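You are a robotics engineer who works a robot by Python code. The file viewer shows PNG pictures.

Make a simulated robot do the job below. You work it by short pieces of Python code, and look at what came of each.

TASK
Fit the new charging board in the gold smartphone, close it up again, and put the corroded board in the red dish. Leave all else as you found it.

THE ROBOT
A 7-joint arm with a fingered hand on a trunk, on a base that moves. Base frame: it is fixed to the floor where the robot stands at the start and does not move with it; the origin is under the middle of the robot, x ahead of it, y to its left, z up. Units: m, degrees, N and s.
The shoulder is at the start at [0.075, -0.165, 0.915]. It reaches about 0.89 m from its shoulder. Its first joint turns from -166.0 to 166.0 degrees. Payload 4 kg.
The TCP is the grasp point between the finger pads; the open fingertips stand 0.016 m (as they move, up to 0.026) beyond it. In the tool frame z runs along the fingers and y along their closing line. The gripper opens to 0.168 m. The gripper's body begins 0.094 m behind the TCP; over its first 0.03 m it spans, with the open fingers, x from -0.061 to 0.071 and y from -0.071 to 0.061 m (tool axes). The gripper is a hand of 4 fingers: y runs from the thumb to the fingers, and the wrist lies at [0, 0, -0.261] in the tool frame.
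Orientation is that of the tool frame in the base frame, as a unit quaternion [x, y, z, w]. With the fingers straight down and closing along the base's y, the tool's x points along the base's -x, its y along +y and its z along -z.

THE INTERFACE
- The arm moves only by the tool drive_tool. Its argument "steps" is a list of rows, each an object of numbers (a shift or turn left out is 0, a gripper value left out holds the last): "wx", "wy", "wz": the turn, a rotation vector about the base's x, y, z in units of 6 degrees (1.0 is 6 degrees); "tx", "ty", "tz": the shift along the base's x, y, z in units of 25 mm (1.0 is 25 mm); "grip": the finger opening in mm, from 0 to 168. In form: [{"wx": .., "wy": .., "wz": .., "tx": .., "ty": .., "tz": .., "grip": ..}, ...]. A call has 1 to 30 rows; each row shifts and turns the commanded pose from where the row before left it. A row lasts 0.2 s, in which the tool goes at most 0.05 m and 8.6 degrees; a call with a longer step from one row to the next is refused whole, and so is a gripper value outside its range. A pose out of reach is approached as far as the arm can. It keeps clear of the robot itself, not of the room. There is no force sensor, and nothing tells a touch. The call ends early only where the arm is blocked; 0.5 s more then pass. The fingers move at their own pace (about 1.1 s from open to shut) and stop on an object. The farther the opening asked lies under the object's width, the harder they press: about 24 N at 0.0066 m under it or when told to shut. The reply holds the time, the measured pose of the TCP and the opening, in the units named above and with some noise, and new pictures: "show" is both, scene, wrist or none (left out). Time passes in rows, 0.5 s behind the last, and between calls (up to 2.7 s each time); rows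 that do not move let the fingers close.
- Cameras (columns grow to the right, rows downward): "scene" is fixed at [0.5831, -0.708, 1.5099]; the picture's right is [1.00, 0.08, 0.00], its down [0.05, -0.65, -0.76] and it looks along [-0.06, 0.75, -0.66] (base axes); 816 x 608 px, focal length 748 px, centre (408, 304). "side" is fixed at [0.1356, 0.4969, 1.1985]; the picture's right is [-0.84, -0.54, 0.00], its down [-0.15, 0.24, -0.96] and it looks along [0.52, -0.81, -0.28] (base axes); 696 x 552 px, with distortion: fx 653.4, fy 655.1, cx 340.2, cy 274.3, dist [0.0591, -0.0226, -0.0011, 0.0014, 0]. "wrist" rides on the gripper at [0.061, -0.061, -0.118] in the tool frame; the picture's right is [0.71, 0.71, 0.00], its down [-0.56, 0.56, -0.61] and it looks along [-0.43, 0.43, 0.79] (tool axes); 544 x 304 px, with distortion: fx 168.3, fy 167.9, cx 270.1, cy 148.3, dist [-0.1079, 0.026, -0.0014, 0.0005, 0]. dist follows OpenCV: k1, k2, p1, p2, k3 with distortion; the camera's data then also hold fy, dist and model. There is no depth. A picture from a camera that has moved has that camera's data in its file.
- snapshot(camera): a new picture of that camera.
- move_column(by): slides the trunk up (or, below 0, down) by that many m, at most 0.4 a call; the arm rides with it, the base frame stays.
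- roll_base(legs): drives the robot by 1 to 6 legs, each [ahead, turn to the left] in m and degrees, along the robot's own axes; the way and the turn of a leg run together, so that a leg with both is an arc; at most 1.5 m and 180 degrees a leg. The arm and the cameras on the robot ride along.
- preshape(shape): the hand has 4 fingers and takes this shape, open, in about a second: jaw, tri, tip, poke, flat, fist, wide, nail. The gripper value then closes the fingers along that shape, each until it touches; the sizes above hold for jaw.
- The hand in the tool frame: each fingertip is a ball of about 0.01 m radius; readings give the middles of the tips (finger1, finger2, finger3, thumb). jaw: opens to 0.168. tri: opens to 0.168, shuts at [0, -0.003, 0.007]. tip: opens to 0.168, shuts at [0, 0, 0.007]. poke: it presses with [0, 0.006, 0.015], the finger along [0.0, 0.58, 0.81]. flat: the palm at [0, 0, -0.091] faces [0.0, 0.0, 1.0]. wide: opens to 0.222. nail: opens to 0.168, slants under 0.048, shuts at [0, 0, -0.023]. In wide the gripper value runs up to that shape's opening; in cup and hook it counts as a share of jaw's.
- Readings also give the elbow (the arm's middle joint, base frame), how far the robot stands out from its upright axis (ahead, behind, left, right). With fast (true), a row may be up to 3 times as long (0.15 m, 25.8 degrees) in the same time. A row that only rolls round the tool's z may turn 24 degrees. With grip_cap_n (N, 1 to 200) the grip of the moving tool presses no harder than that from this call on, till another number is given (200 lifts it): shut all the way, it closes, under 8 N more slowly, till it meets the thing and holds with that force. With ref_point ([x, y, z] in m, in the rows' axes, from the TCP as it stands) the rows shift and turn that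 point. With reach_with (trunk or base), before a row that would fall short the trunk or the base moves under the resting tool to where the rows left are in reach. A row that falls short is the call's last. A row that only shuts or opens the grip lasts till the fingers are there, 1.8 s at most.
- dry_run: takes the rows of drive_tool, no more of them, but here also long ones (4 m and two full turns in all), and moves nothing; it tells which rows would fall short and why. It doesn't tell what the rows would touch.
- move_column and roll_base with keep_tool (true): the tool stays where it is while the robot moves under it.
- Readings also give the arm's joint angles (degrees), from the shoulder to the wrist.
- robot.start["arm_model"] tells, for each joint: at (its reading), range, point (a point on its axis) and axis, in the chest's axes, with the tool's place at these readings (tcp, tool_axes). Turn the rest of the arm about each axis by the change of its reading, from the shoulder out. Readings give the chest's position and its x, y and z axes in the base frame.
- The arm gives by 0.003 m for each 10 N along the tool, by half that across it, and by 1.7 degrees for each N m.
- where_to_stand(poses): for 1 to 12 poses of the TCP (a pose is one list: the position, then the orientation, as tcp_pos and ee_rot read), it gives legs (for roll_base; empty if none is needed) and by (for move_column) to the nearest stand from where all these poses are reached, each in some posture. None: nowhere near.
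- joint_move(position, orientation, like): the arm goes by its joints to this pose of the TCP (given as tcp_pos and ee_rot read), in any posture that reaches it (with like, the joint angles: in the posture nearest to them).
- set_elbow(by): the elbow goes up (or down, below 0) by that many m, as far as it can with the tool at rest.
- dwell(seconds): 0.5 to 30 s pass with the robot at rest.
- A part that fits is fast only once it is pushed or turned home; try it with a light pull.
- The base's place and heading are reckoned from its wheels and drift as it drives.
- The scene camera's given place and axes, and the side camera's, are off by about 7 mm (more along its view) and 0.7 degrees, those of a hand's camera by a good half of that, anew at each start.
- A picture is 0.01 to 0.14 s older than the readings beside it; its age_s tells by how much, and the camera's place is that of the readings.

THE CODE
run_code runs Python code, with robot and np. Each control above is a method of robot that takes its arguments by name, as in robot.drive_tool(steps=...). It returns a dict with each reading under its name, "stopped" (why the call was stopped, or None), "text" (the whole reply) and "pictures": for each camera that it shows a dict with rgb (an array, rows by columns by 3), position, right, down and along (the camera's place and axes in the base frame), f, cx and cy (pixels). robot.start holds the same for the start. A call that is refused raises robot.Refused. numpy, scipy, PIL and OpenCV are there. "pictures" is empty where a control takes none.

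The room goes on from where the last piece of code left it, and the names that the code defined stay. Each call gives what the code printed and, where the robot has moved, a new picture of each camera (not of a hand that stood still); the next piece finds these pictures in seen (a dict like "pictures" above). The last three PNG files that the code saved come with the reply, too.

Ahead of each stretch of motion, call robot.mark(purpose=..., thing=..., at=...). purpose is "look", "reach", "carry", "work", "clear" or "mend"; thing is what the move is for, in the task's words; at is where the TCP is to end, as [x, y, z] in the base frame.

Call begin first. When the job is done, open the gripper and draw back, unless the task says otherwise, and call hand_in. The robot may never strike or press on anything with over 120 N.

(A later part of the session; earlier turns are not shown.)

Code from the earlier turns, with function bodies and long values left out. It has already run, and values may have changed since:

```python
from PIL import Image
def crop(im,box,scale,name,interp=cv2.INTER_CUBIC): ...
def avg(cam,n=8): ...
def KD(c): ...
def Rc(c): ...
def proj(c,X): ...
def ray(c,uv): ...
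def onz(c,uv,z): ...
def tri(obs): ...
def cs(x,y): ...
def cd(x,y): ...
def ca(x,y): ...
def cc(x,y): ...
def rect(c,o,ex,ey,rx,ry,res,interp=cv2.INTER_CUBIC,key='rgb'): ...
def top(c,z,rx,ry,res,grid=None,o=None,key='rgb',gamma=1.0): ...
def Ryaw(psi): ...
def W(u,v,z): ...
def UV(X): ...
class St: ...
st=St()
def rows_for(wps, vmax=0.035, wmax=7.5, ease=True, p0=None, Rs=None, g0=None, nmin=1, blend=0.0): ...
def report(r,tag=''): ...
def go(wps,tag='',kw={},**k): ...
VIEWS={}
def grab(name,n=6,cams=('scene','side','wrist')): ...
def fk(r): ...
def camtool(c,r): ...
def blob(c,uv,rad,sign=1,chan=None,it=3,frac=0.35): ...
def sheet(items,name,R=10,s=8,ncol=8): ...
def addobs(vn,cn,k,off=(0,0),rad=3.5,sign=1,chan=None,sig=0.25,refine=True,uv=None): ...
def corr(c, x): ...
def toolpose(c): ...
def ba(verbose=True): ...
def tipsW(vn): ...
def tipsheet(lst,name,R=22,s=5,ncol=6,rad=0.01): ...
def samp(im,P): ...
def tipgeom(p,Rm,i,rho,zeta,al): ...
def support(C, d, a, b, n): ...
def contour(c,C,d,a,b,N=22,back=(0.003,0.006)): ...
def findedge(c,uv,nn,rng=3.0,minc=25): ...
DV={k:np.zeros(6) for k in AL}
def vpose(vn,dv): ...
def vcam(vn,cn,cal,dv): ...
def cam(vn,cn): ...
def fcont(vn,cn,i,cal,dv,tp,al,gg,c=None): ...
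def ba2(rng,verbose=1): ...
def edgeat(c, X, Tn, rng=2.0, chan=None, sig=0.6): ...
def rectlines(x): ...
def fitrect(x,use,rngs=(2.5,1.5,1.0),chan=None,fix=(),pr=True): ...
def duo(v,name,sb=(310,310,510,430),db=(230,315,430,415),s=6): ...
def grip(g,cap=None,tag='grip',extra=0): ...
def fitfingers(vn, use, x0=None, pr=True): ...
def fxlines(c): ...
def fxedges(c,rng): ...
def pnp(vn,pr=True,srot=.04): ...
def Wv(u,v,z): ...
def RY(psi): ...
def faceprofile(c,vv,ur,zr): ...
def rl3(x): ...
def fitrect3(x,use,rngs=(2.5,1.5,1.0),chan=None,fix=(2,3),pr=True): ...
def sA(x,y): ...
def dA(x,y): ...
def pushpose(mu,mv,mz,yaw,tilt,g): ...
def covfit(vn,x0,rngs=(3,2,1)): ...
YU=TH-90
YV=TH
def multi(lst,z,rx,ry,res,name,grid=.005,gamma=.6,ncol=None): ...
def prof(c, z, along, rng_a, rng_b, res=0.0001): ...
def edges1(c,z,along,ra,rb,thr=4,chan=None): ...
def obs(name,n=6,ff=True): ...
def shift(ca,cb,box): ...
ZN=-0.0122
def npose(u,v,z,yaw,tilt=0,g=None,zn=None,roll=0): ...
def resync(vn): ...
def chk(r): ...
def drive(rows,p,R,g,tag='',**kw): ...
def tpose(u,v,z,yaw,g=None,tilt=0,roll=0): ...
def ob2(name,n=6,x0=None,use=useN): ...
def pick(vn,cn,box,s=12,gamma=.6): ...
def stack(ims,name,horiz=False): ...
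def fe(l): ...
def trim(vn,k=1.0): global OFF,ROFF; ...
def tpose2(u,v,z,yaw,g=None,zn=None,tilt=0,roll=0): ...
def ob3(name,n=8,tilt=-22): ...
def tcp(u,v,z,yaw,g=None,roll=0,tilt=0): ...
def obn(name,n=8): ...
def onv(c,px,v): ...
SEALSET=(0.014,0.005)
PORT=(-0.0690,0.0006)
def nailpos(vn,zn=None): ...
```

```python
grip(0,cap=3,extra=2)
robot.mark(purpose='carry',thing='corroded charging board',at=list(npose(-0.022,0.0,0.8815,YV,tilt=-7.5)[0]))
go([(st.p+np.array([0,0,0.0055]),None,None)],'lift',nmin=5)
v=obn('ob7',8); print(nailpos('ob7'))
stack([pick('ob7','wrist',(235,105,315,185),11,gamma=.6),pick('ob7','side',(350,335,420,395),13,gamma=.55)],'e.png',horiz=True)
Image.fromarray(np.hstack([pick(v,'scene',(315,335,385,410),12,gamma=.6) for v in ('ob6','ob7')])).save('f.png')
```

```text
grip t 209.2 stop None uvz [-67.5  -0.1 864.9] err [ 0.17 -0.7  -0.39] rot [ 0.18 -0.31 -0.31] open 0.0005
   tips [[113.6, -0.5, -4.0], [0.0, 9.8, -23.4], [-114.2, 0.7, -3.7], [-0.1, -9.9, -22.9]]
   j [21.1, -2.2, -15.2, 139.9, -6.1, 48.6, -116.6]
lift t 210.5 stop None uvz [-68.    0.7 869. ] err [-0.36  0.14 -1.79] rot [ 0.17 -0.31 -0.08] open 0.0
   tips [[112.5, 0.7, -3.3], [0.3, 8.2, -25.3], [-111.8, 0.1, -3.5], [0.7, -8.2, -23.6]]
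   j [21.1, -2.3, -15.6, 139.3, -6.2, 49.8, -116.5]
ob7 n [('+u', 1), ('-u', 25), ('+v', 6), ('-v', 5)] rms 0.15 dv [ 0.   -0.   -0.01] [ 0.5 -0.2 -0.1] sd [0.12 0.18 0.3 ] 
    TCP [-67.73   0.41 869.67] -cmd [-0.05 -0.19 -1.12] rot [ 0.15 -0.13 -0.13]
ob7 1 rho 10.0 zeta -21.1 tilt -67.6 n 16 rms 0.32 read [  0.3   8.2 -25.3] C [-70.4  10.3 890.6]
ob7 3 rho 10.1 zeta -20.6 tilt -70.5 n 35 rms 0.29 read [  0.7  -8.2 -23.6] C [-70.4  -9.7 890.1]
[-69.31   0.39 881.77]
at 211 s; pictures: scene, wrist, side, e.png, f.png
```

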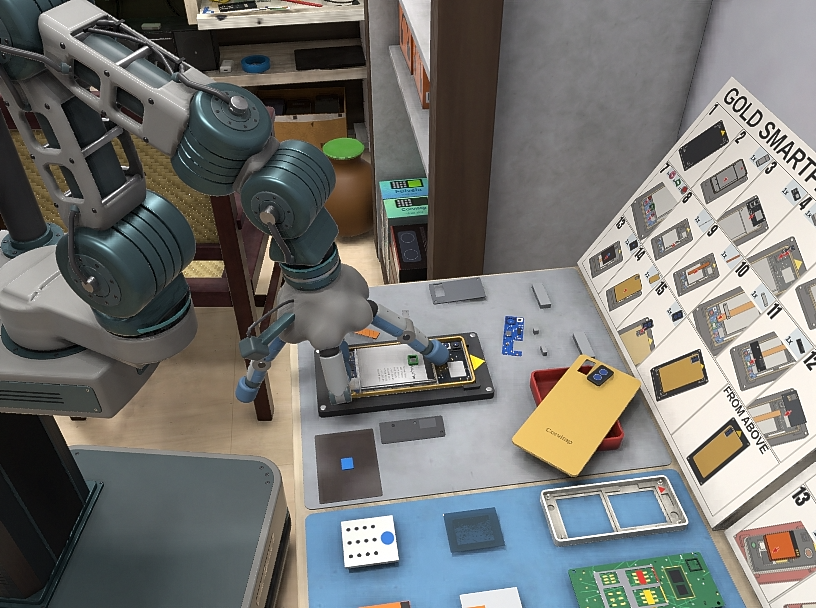

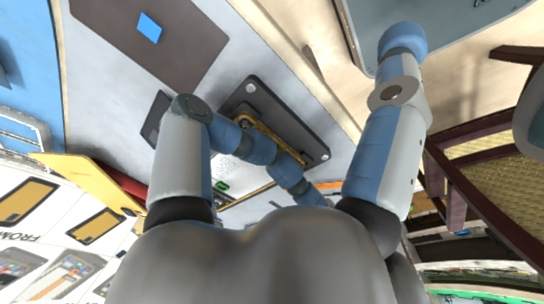

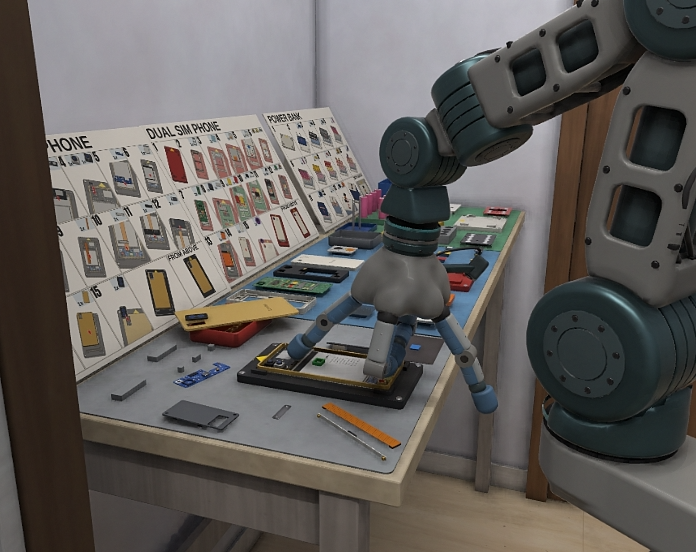

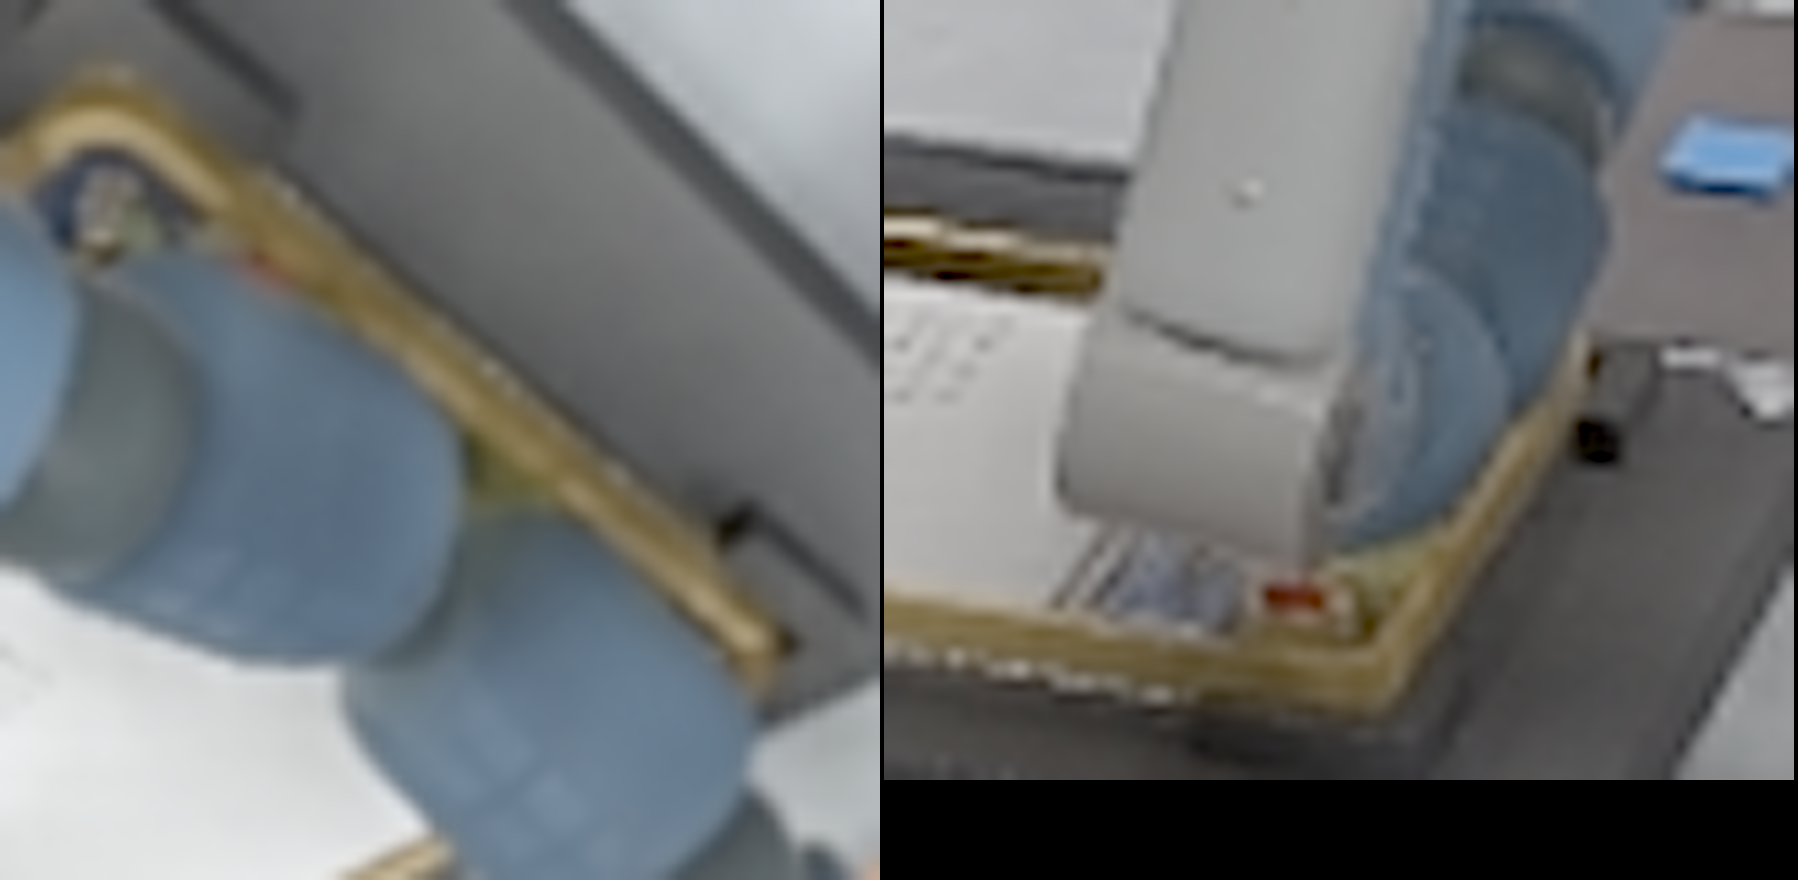

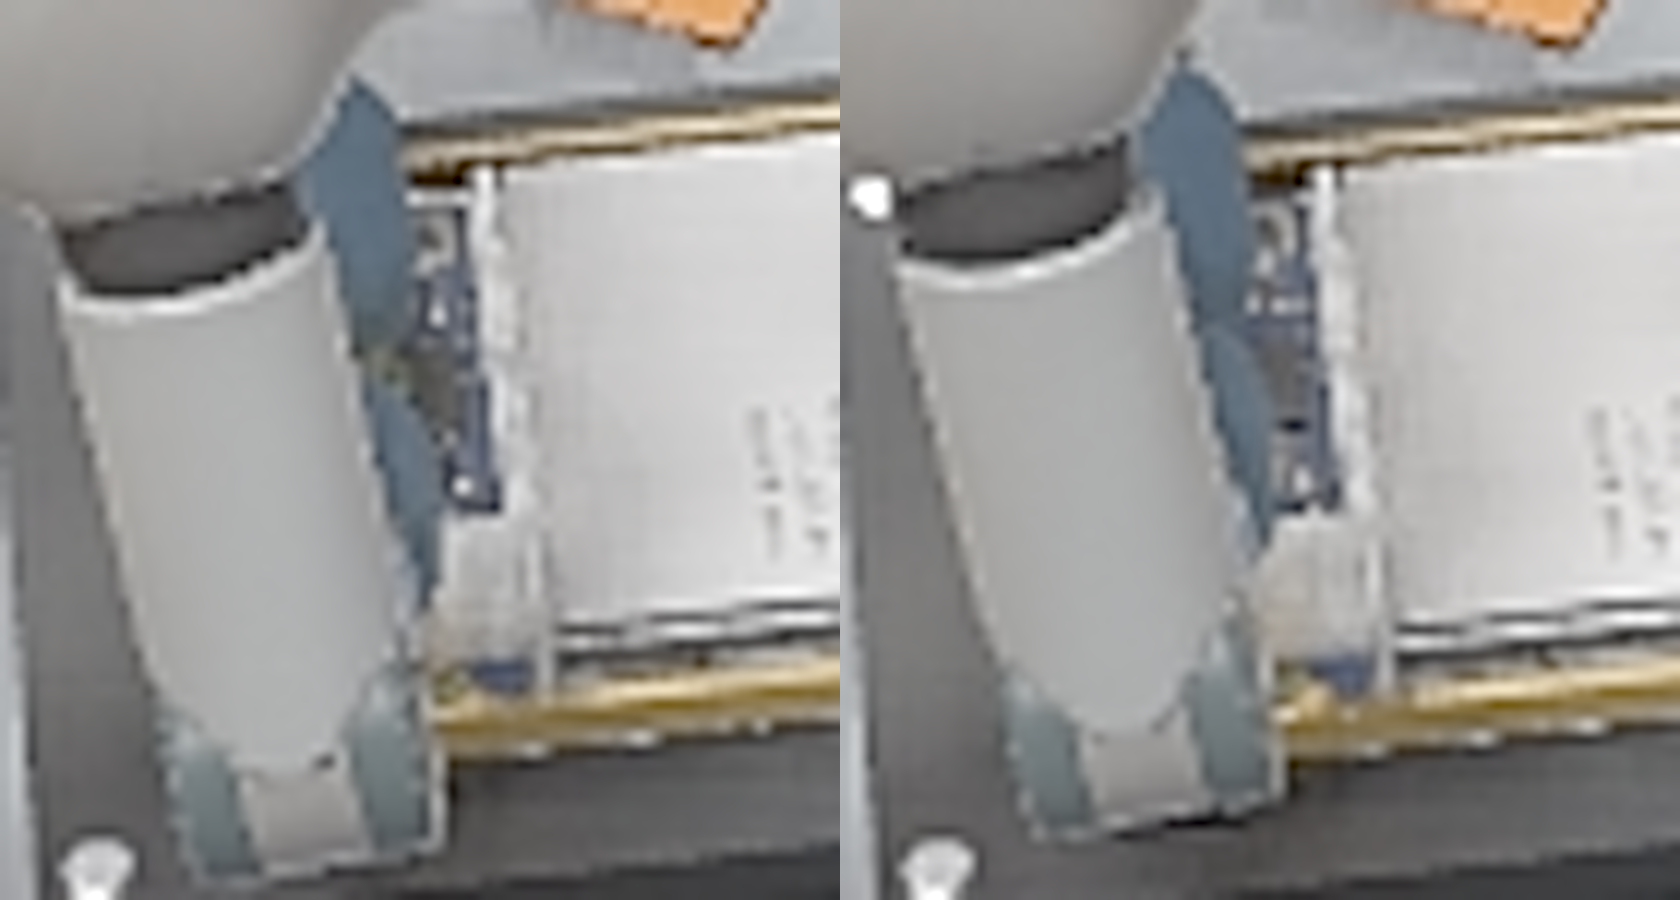

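```python
PINK=(-0.0704,-0.0180)
robot.mark(purpose='mend',thing='pink microphone seal',at=list(npose(*PINK,0.8783,YU)[0]))
go([npose(-0.069,0.0,0.890,YV,tilt=-7.5,g=6),npose(-0.068,-0.002,0.903,YV-6,tilt=-6,g=12),npose(-0.0695,-0.017,0.903,YU+4,g=12),npose(*PINK,0.888,YU,g=12)],'topink',vmax=0.02,kw=dict(grip_cap_n=8))
v=obn('pk0',14); print(nailpos('pk0'))
multi([('pk0','wrist'),('pk0','scene'),('pk0','side'),('gs9','scene')],0.8795,(-0.082,-0.048),(-0.038,0.038),0.00009,'d.png',gamma=.6)
```

```text
topink t 213.9 stop None uvz [-69.4 -17.6 876.8] err [ 1.45  0.59 -0.69] rot [-0.13  0.1  -0.4 ] open 0.0118
   tips [[123.5, -0.9, -13.2], [0.1, 14.9, -23.0], [-123.9, 0.0, -12.0], [-0.7, -14.7, -23.9]]
   j [7.7, 17.1, -7.3, 129.5, 0.5, 57.9, -37.7]
pk0 n [('+u', 2), ('-u', 24), ('+v', 9), ('-v', 4)] rms 0.18 dv [-0.    0.    0.01] [-1.6 -0.4 -0.9] sd [0.11 0.1  0.31] 
    TCP [-70.18 -18.15 875.91] -cmd [ 0.69  0.06 -1.58] rot [-0.19  0.01 -0.29]
pk0 1 rho 17.6 zeta -20.8 tilt -65.3 n 30 rms 0.32 read [  0.1  14.9 -23. ] C [-52.5 -18.2 896.6]
pk0 3 rho 16.7 zeta -21.2 tilt -68.7 n 40 rms 0.44 read [ -0.7 -14.7 -23.9] C [-86.8 -18.  897.2]
[-70.13 -18.1  888.11]
at 214 s; pictures: scene, wrist, side, d.png
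```

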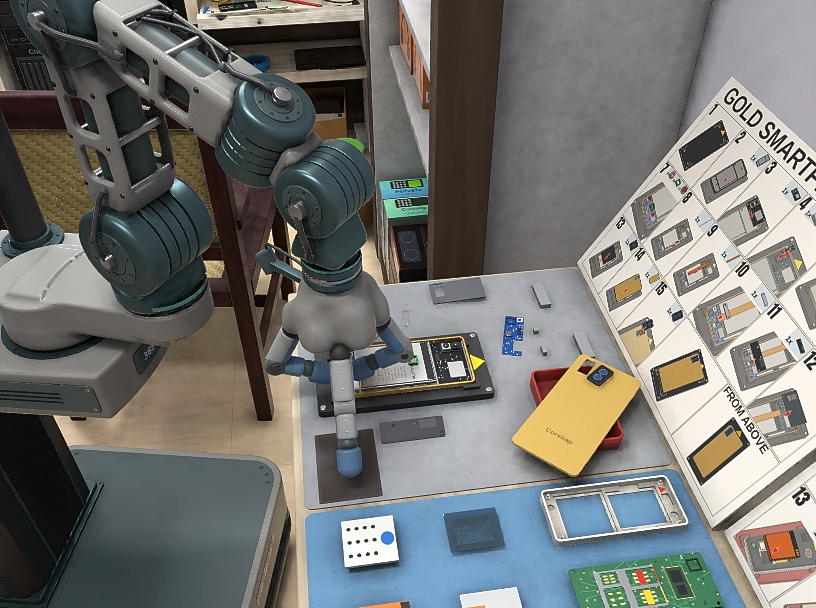

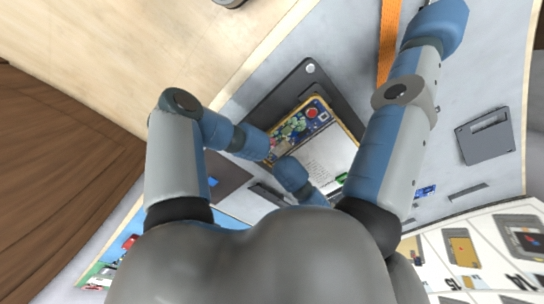

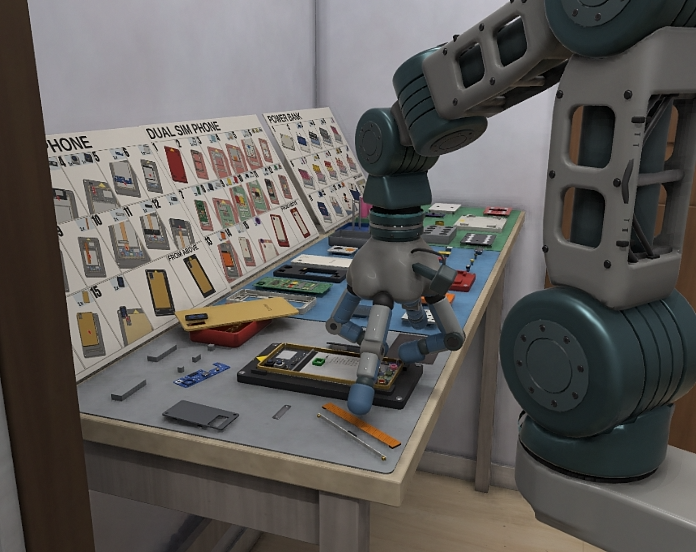

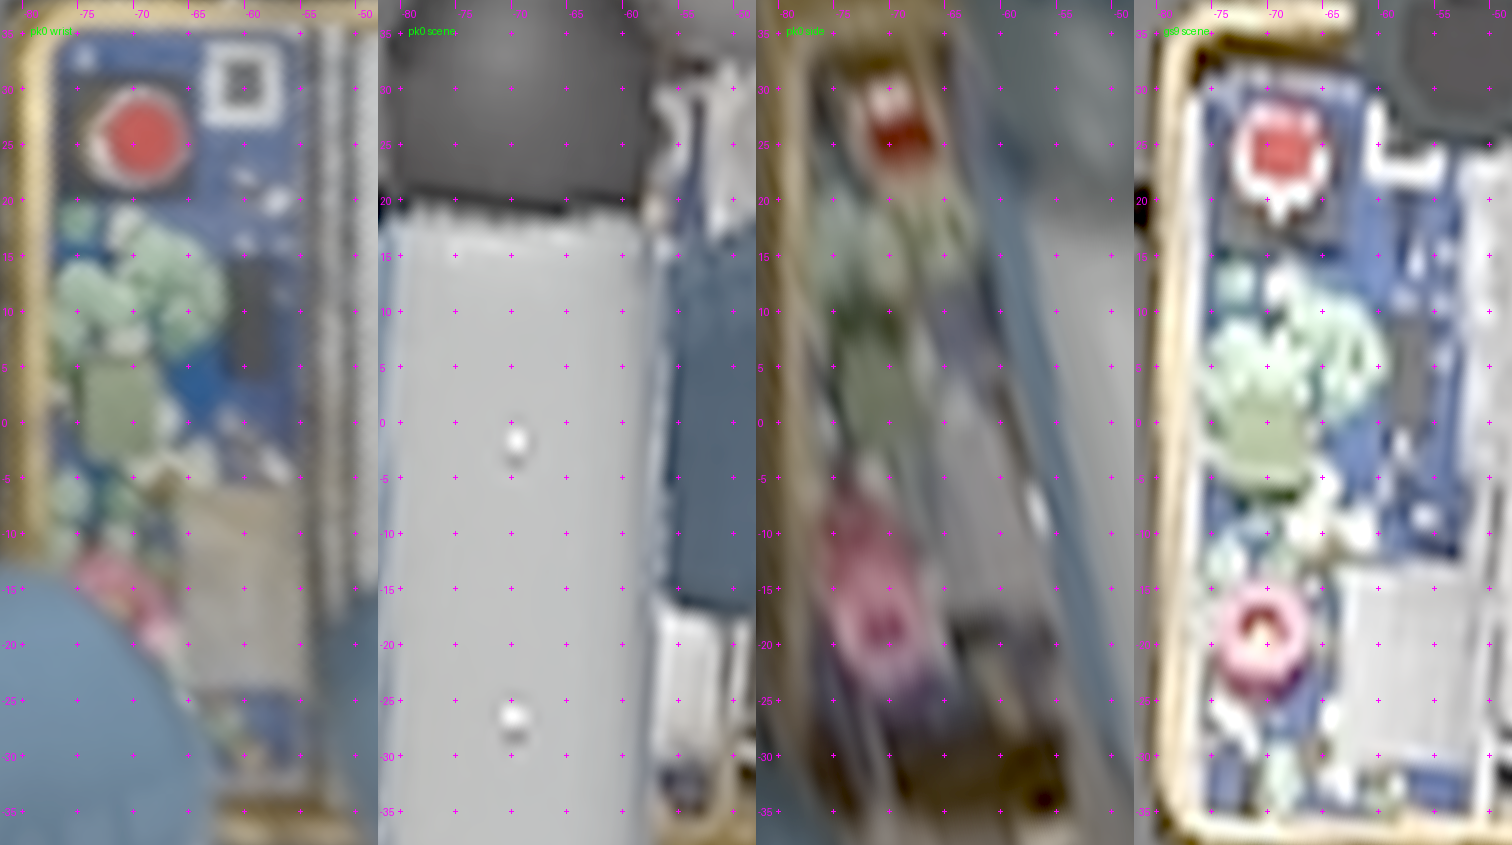

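```python
stack([pick('cx0b','scene',(495,308,535,362),17,gamma=.7),pick('cx0b','side',(168,355,235,395),17,gamma=.6)],'e.png',horiz=True)
multi([('cx0b','scene'),('cx0b','side'),('top4','wrist') if 'top4' in DV else ('cx3','wrist'),('pk0','wrist')],0.8628,(0.118,0.168),(0.005,0.09),0.0001,'d.png',gamma=.7)
for vn in VIEWS:
    if vn in DV and 'wrist' in VIEWS[vn]:
        c=cam(vn,'wrist'); q=proj(c,W(0.142,0.048,0.863)); d=np.linalg.norm(np.array(c['position'])-W(0.142,0.048,0.863))
        if d<0.2: print(vn,np.round(q),round(d*1000),np.round(UV(np.array(c['position']))*1000))
```

```text
top4 [167.  98.] 189 [  30.   77. 1012.]
top5 [163. 101.] 183 [  29.   77. 1004.]
top6 [161. 102.] 182 [  29.   78. 1003.]
at 214 s; pictures: e.png
```

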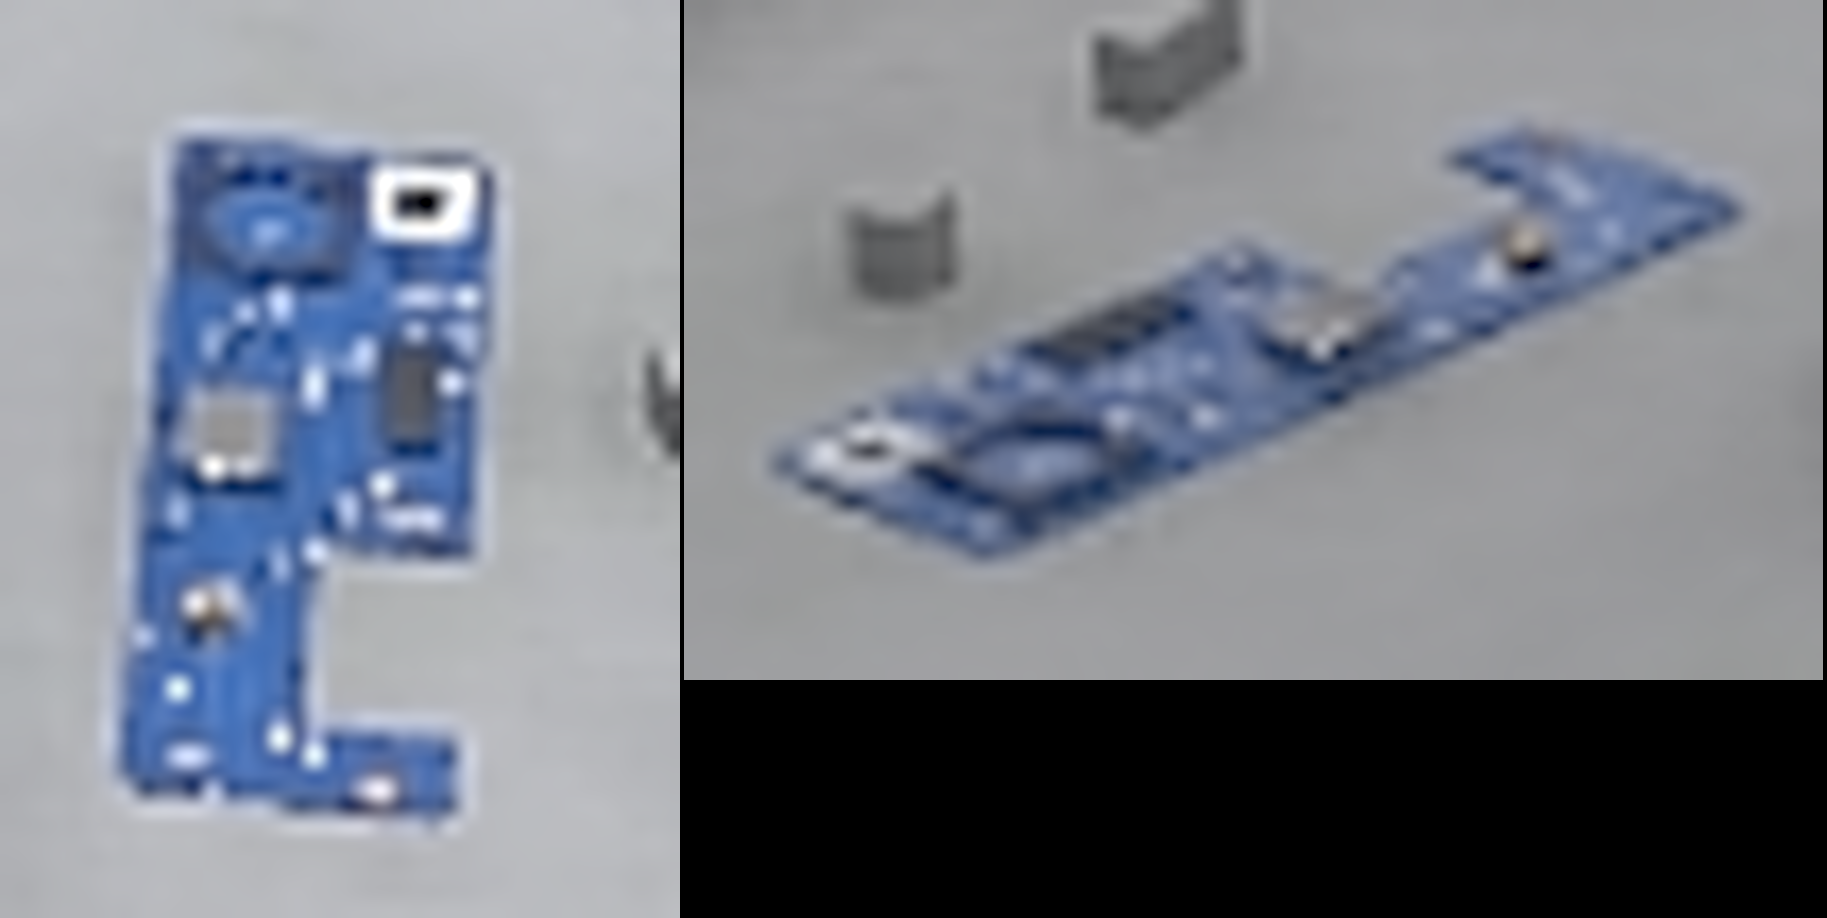

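View /workdir/runs/start0/d.png

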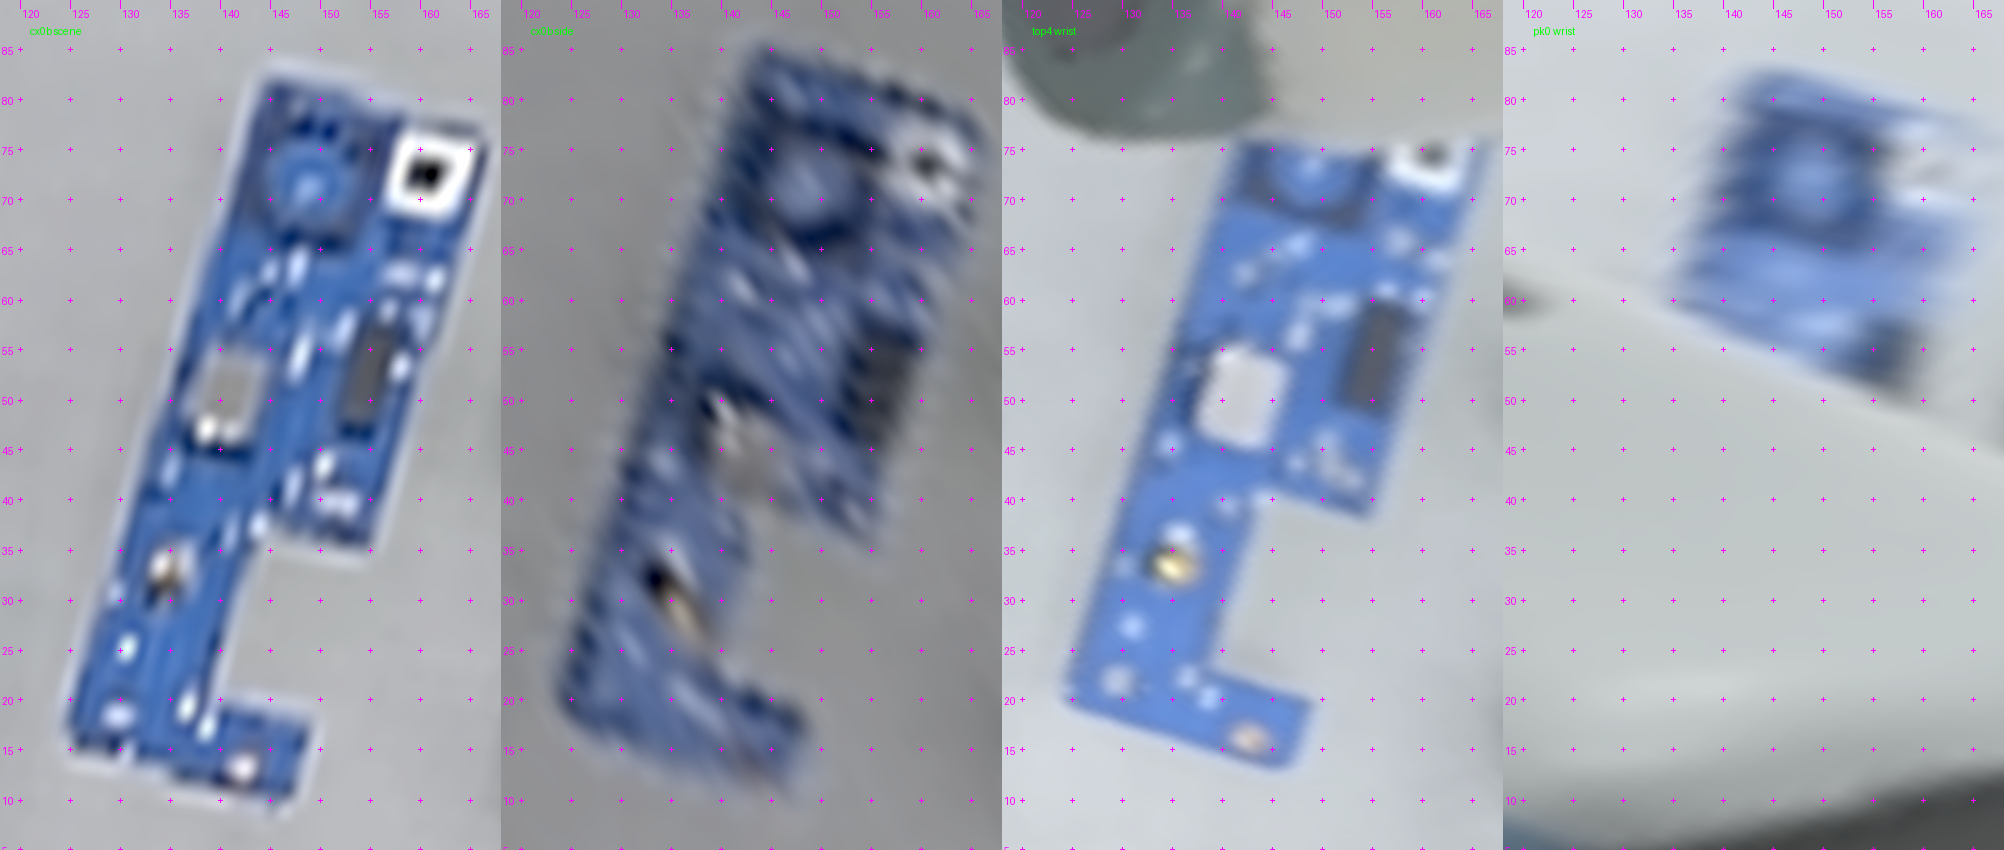

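```python
trim('pk0',0.7)
robot.mark(purpose='reach',thing='pink microphone seal',at=list(npose(-0.0697,-0.018,0.8778,YU)[0]))
go([npose(-0.0697,-0.0180,0.884,YU,g=4.8,roll=4)],'narrow',nmin=4)
go([npose(-0.0697,-0.0180,0.8775,YU,roll=4)],'down',nmin=5)
v=obn('pk1',12); print(nailpos('pk1'))
stack([pick('pk1','wrist',(245,115,315,185),13,gamma=.7),pick('pk1','side',(360,340,415,392),17,gamma=.55)],'e.png',horiz=True)
```

```text
OFF [-0.63 -0.1   1.61] [ 0.19 -0.01  0.29]
narrow t 215.1 stop None uvz [-71.  -18.7 872.8] err [ 0.17 -0.59 -0.64] rot [-0.13 -0.14 -0.21] open 0.006
   tips [[123.3, 0.3, -12.6], [0.1, 11.1, -24.3], [-123.2, 0.3, -12.4], [0.1, -13.2, -23.3]]
   j [6.9, 15.4, -3.9, 127.1, 4.5, 59.9, -39.0]
down t 216.6 stop None uvz [-70.3 -19.  864.9] err [ 0.93 -0.86 -2.04] rot [-0.13 -0.14 -0.21] open 0.0039
   tips [[125.6, 0.2, -13.0], [-0.5, 11.8, -23.1], [-124.4, 0.9, -12.4], [-0.5, -10.2, -22.6]]
   j [6.9, 15.4, -3.2, 127.7, 4.3, 58.6, -38.8]
pk1 n [('+u', 1), ('-u', 22), ('+v', 8), ('-v', 12)] rms 0.13 dv [ 0.   -0.    0.01] [-0.3 -0.2 -1. ] sd [0.09 0.09 0.21] 
    TCP [-70.22 -18.24 865.65] -cmd [ 0.96 -0.14 -1.3 ] rot [-0.25  0.   -0.22]
pk1 1 rho 14.1 zeta -20.4 tilt -66.8 n 15 rms 0.35 read [ -0.5  11.8 -23.1] C [-54.7 -18.2 885. ]
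pk1 3 rho 13.7 zeta -20.6 tilt -73.0 n 44 rms 0.39 read [ -0.5 -10.2 -22.6] C [-82.4 -18.2 887.2]
[-69.36 -18.22 877.82]
at 217 s; pictures: scene, wrist, side, e.png
```

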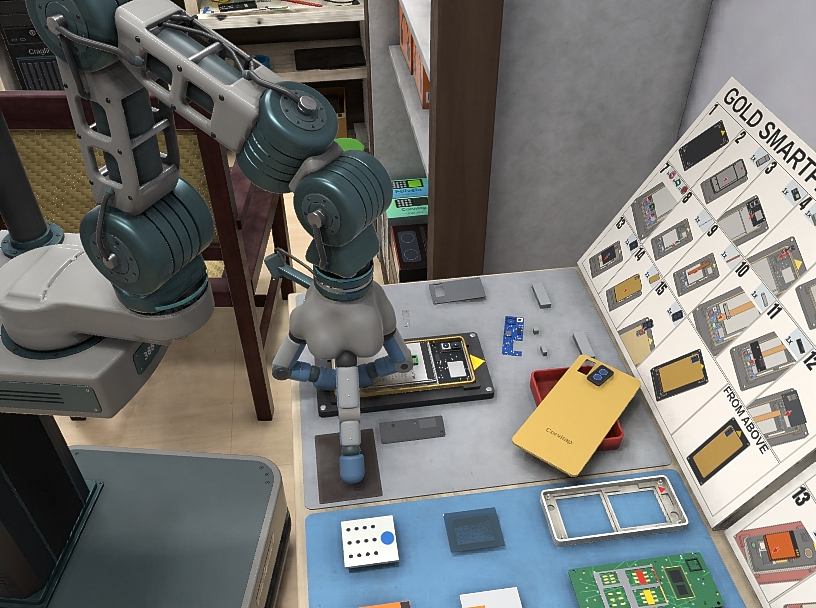

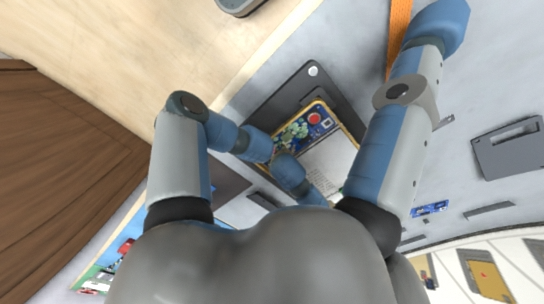

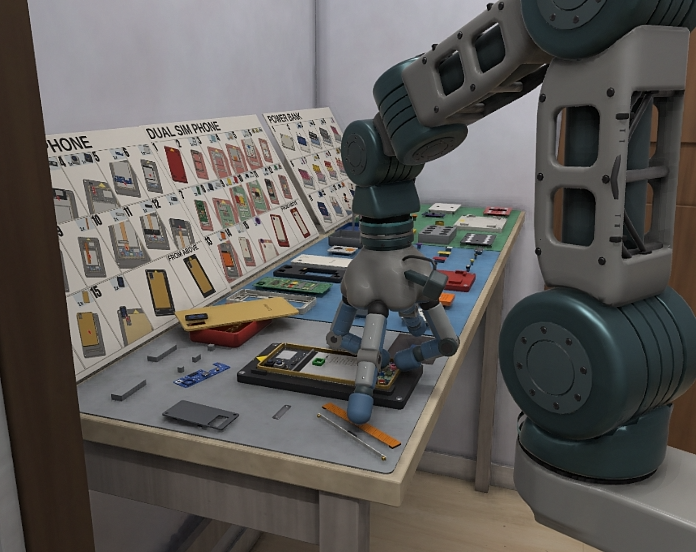

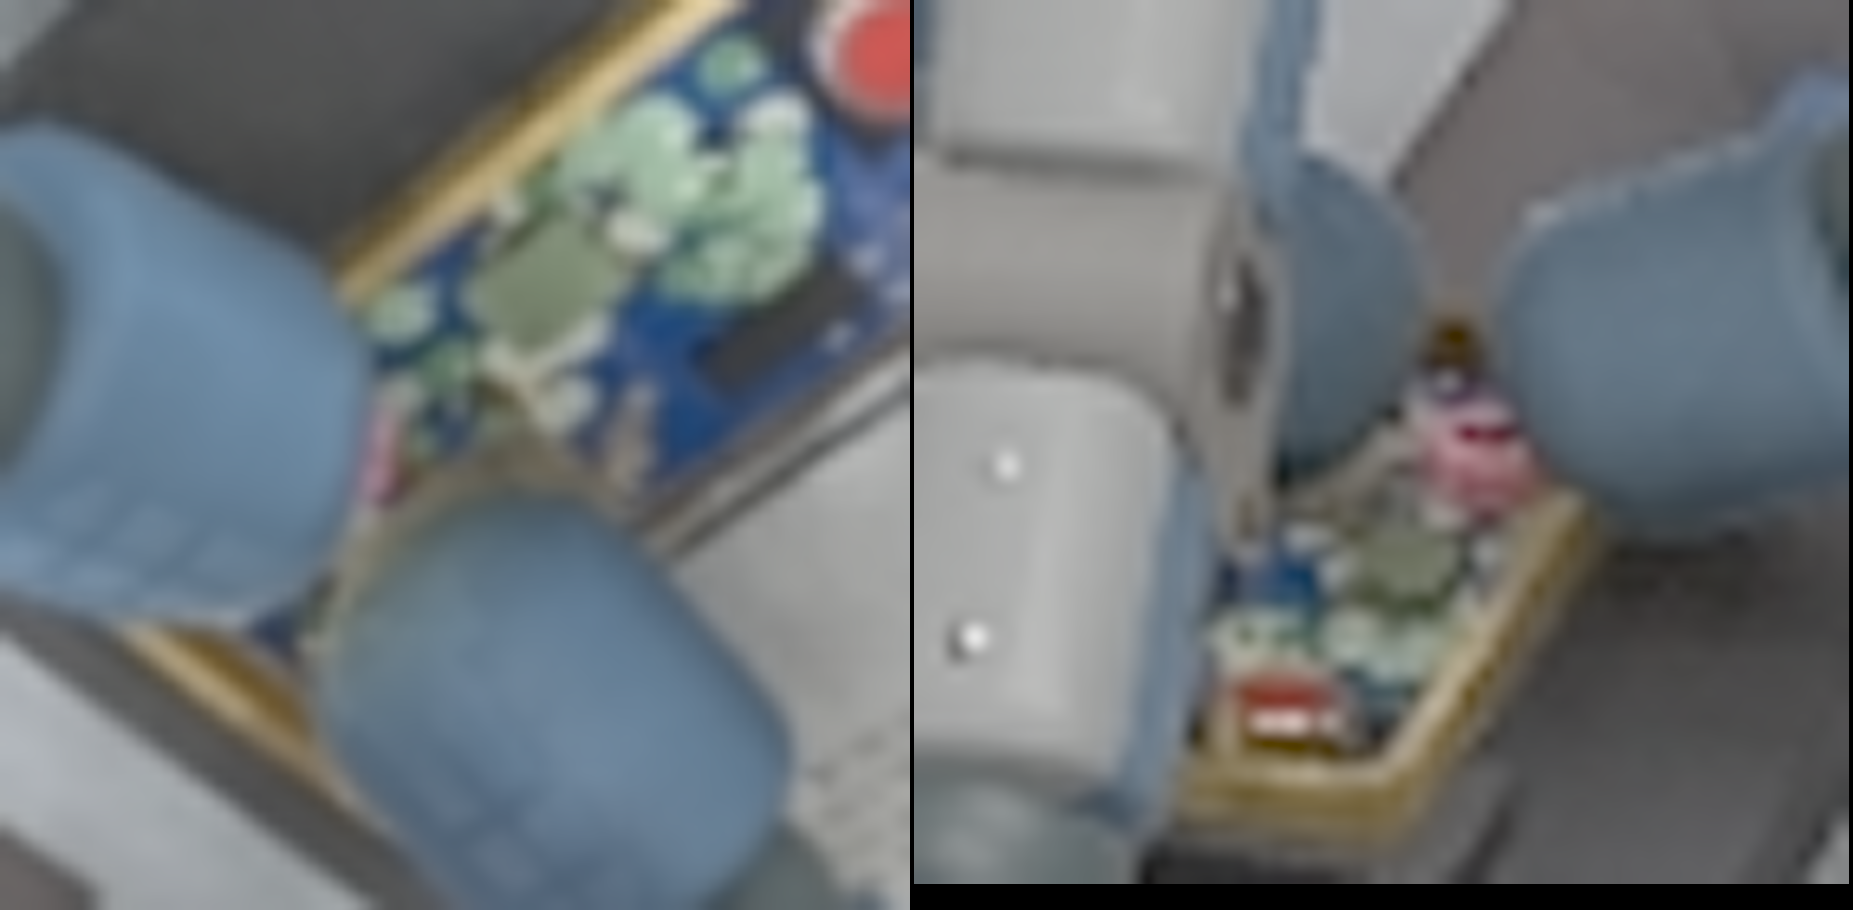

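```python
p1=st.p.copy()
robot.mark(purpose='carry',thing='pink microphone seal',at=list(npose(-0.028,-0.012,0.8815,YU)[0]))
rows2,p,R,g=rows_for([(p1+np.array([0,0,0.004]),None,None),(p1+np.array([0,0,0.011]),None,None)],vmax=0.003)
r=drive([dict(grip=0.),dict(tx=0.)]+rows2,p,R,0,'pinch',grip_cap_n=1.4)
v=obn('pk2'); print(nailpos('pk2'))
stack([pick('pk2','wrist',(245,115,315,185),13,gamma=.7),pick('pk2','side',(360,330,415,392),15,gamma=.55)],'e.png',horiz=True)
```

```text
pinch t 218.7 stop None uvz [-69.2 -18.8 876.7] err [ 1.99 -0.69 -1.24] rot [-0.2  -0.24 -0.3 ] open 0.0
   tips [[120.8, 0.2, -10.6], [-0.2, 9.0, -23.8], [-120.8, -0.1, -10.2], [-0.7, -8.5, -23.7]]
   j [7.0, 15.3, -4.3, 126.5, 4.6, 60.8, -39.1]
pk2 n [('+u', 2), ('-u', 24), ('+v', 9), ('-v', 3)] rms 0.18 dv [-0.   -0.    0.01] [-1.1 -1.5 -0.5] sd [0.11 0.1  0.44] 
    TCP [-70.4  -18.92 876.18] -cmd [ 0.78 -0.82 -1.76] rot [-0.27 -0.19 -0.21]
pk2 1 rho 11.2 zeta -20.6 tilt -67.0 n 18 rms 0.36 read [ -0.2   9.  -23.8] C [-57.9 -18.9 896. ]
pk2 3 rho 10.8 zeta -21.5 tilt -70.6 n 41 rms 0.42 read [ -0.7  -8.5 -23.7] C [-79.8 -18.9 898.3]
[-69.59 -18.89 888.35]
at 219 s; pictures: scene, wrist, side, e.png
```

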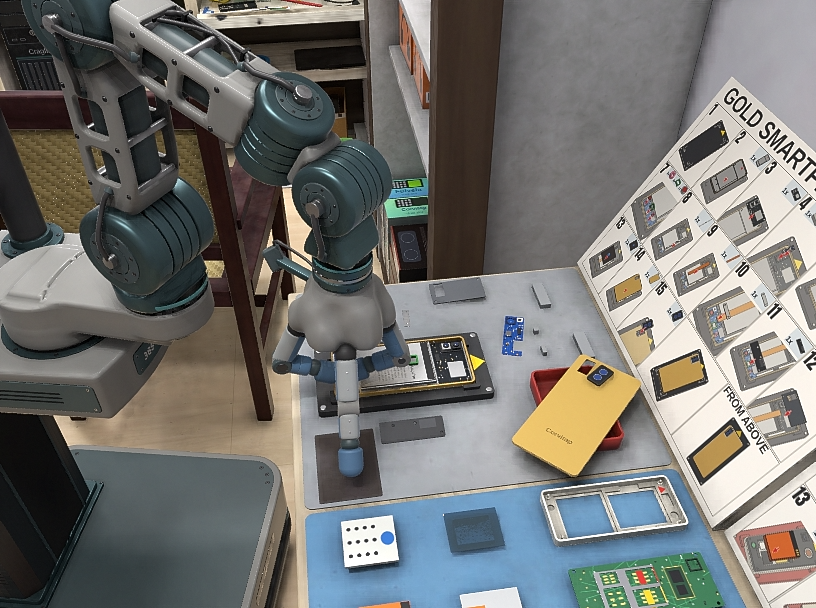

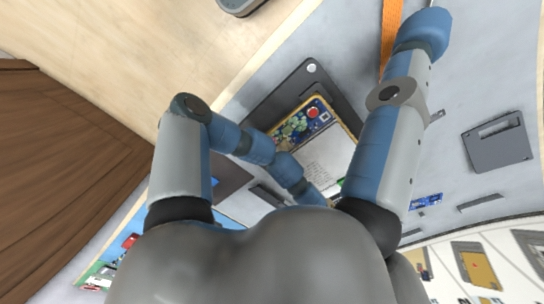

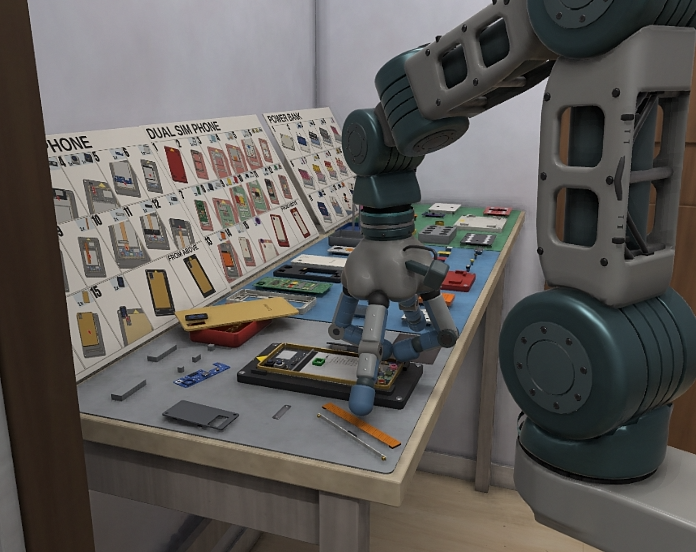

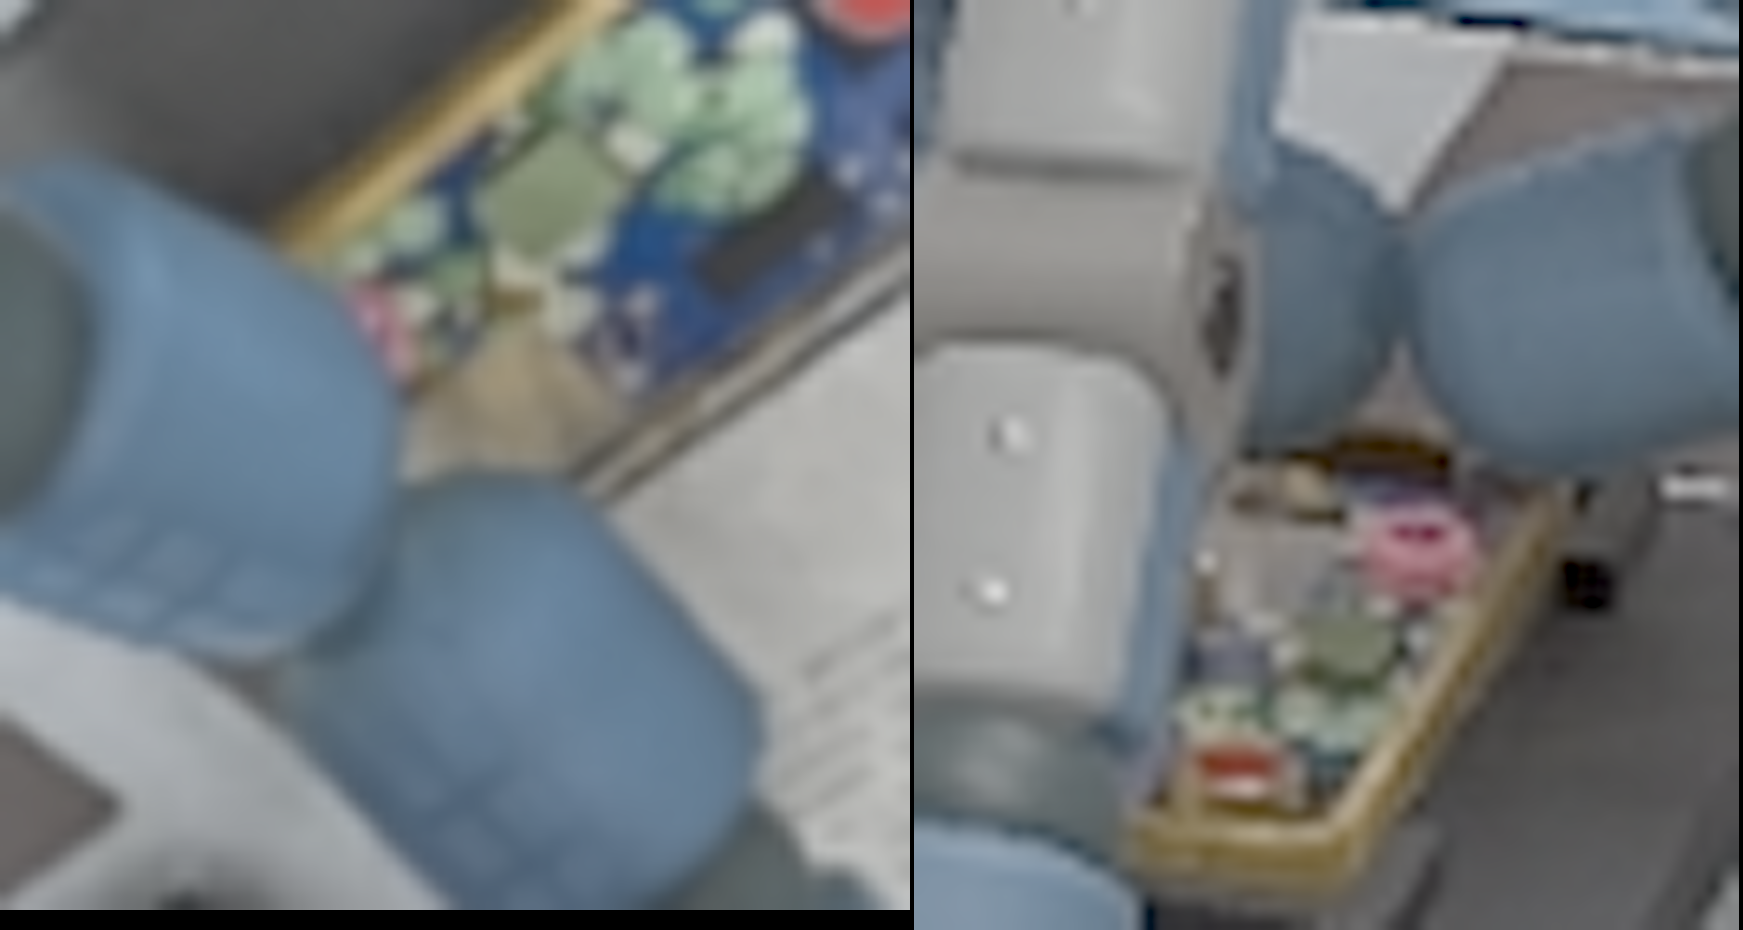

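```python
robot.mark(purpose='mend',thing='pink microphone seal',at=list(npose(-0.0699,-0.018,0.8762,YU)[0]))
go([npose(-0.0699,-0.0178,0.884,YU,g=5.0,roll=4)],'reopen',nmin=4,kw=dict(grip_cap_n=8))
go([npose(-0.0699,-0.0178,0.8761,YU,roll=4)],'down',nmin=5)
v=obn('pk3',12); print(nailpos('pk3'))
stack([pick('pk3','wrist',(245,115,315,185),13,gamma=.7),pick('pk3','side',(360,340,415,392),17,gamma=.55)],'e.png',horiz=True)
```

```text
reopen t 220.0 stop None uvz [-71.2 -17.8 872.4] err [ 0.16  0.08 -1.04] rot [-0.22 -0.08 -0.3 ] open 0.0046
   tips [[122.2, 0.2, -12.0], [0.7, 11.4, -24.0], [-124.0, 0.4, -12.5], [0.0, -11.6, -24.1]]
   j [7.0, 15.3, -4.0, 127.2, 4.5, 59.9, -39.0]
down t 221.2 stop None uvz [-71.6 -18.4 865. ] err [-0.17 -0.46 -0.54] rot [-0.22 -0.08 -0.3 ] open 0.0053
   tips [[123.8, -0.1, -11.7], [0.7, 11.4, -24.0], [-124.0, 0.4, -12.5], [0.4, -11.5, -24.4]]
   j [7.0, 15.4, -3.1, 127.9, 4.3, 58.3, -38.8]
pk3 n [('+u', 1), ('-u', 22), ('+v', 7), ('-v', 12)] rms 0.13 dv [ 0.   -0.    0.01] [-1.1 -0.9 -0.8] sd [0.09 0.09 0.21] 
    TCP [-71.02 -18.6  864.56] -cmd [ 0.36 -0.7  -0.98] rot [-0.17 -0.09 -0.2 ]
pk3 1 rho 15.7 zeta -22.2 tilt -70.3 n 14 rms 0.30 read [  0.7  11.4 -24. ] C [-53.9 -18.6 885.6]
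pk3 3 rho 13.4 zeta -21.8 tilt -76.1 n 46 rms 0.37 read [  0.4 -11.5 -24.4] C [-83.  -18.6 887.2]
[-70.19 -18.59 876.74]
at 221 s; pictures: scene, wrist, side, e.png
```

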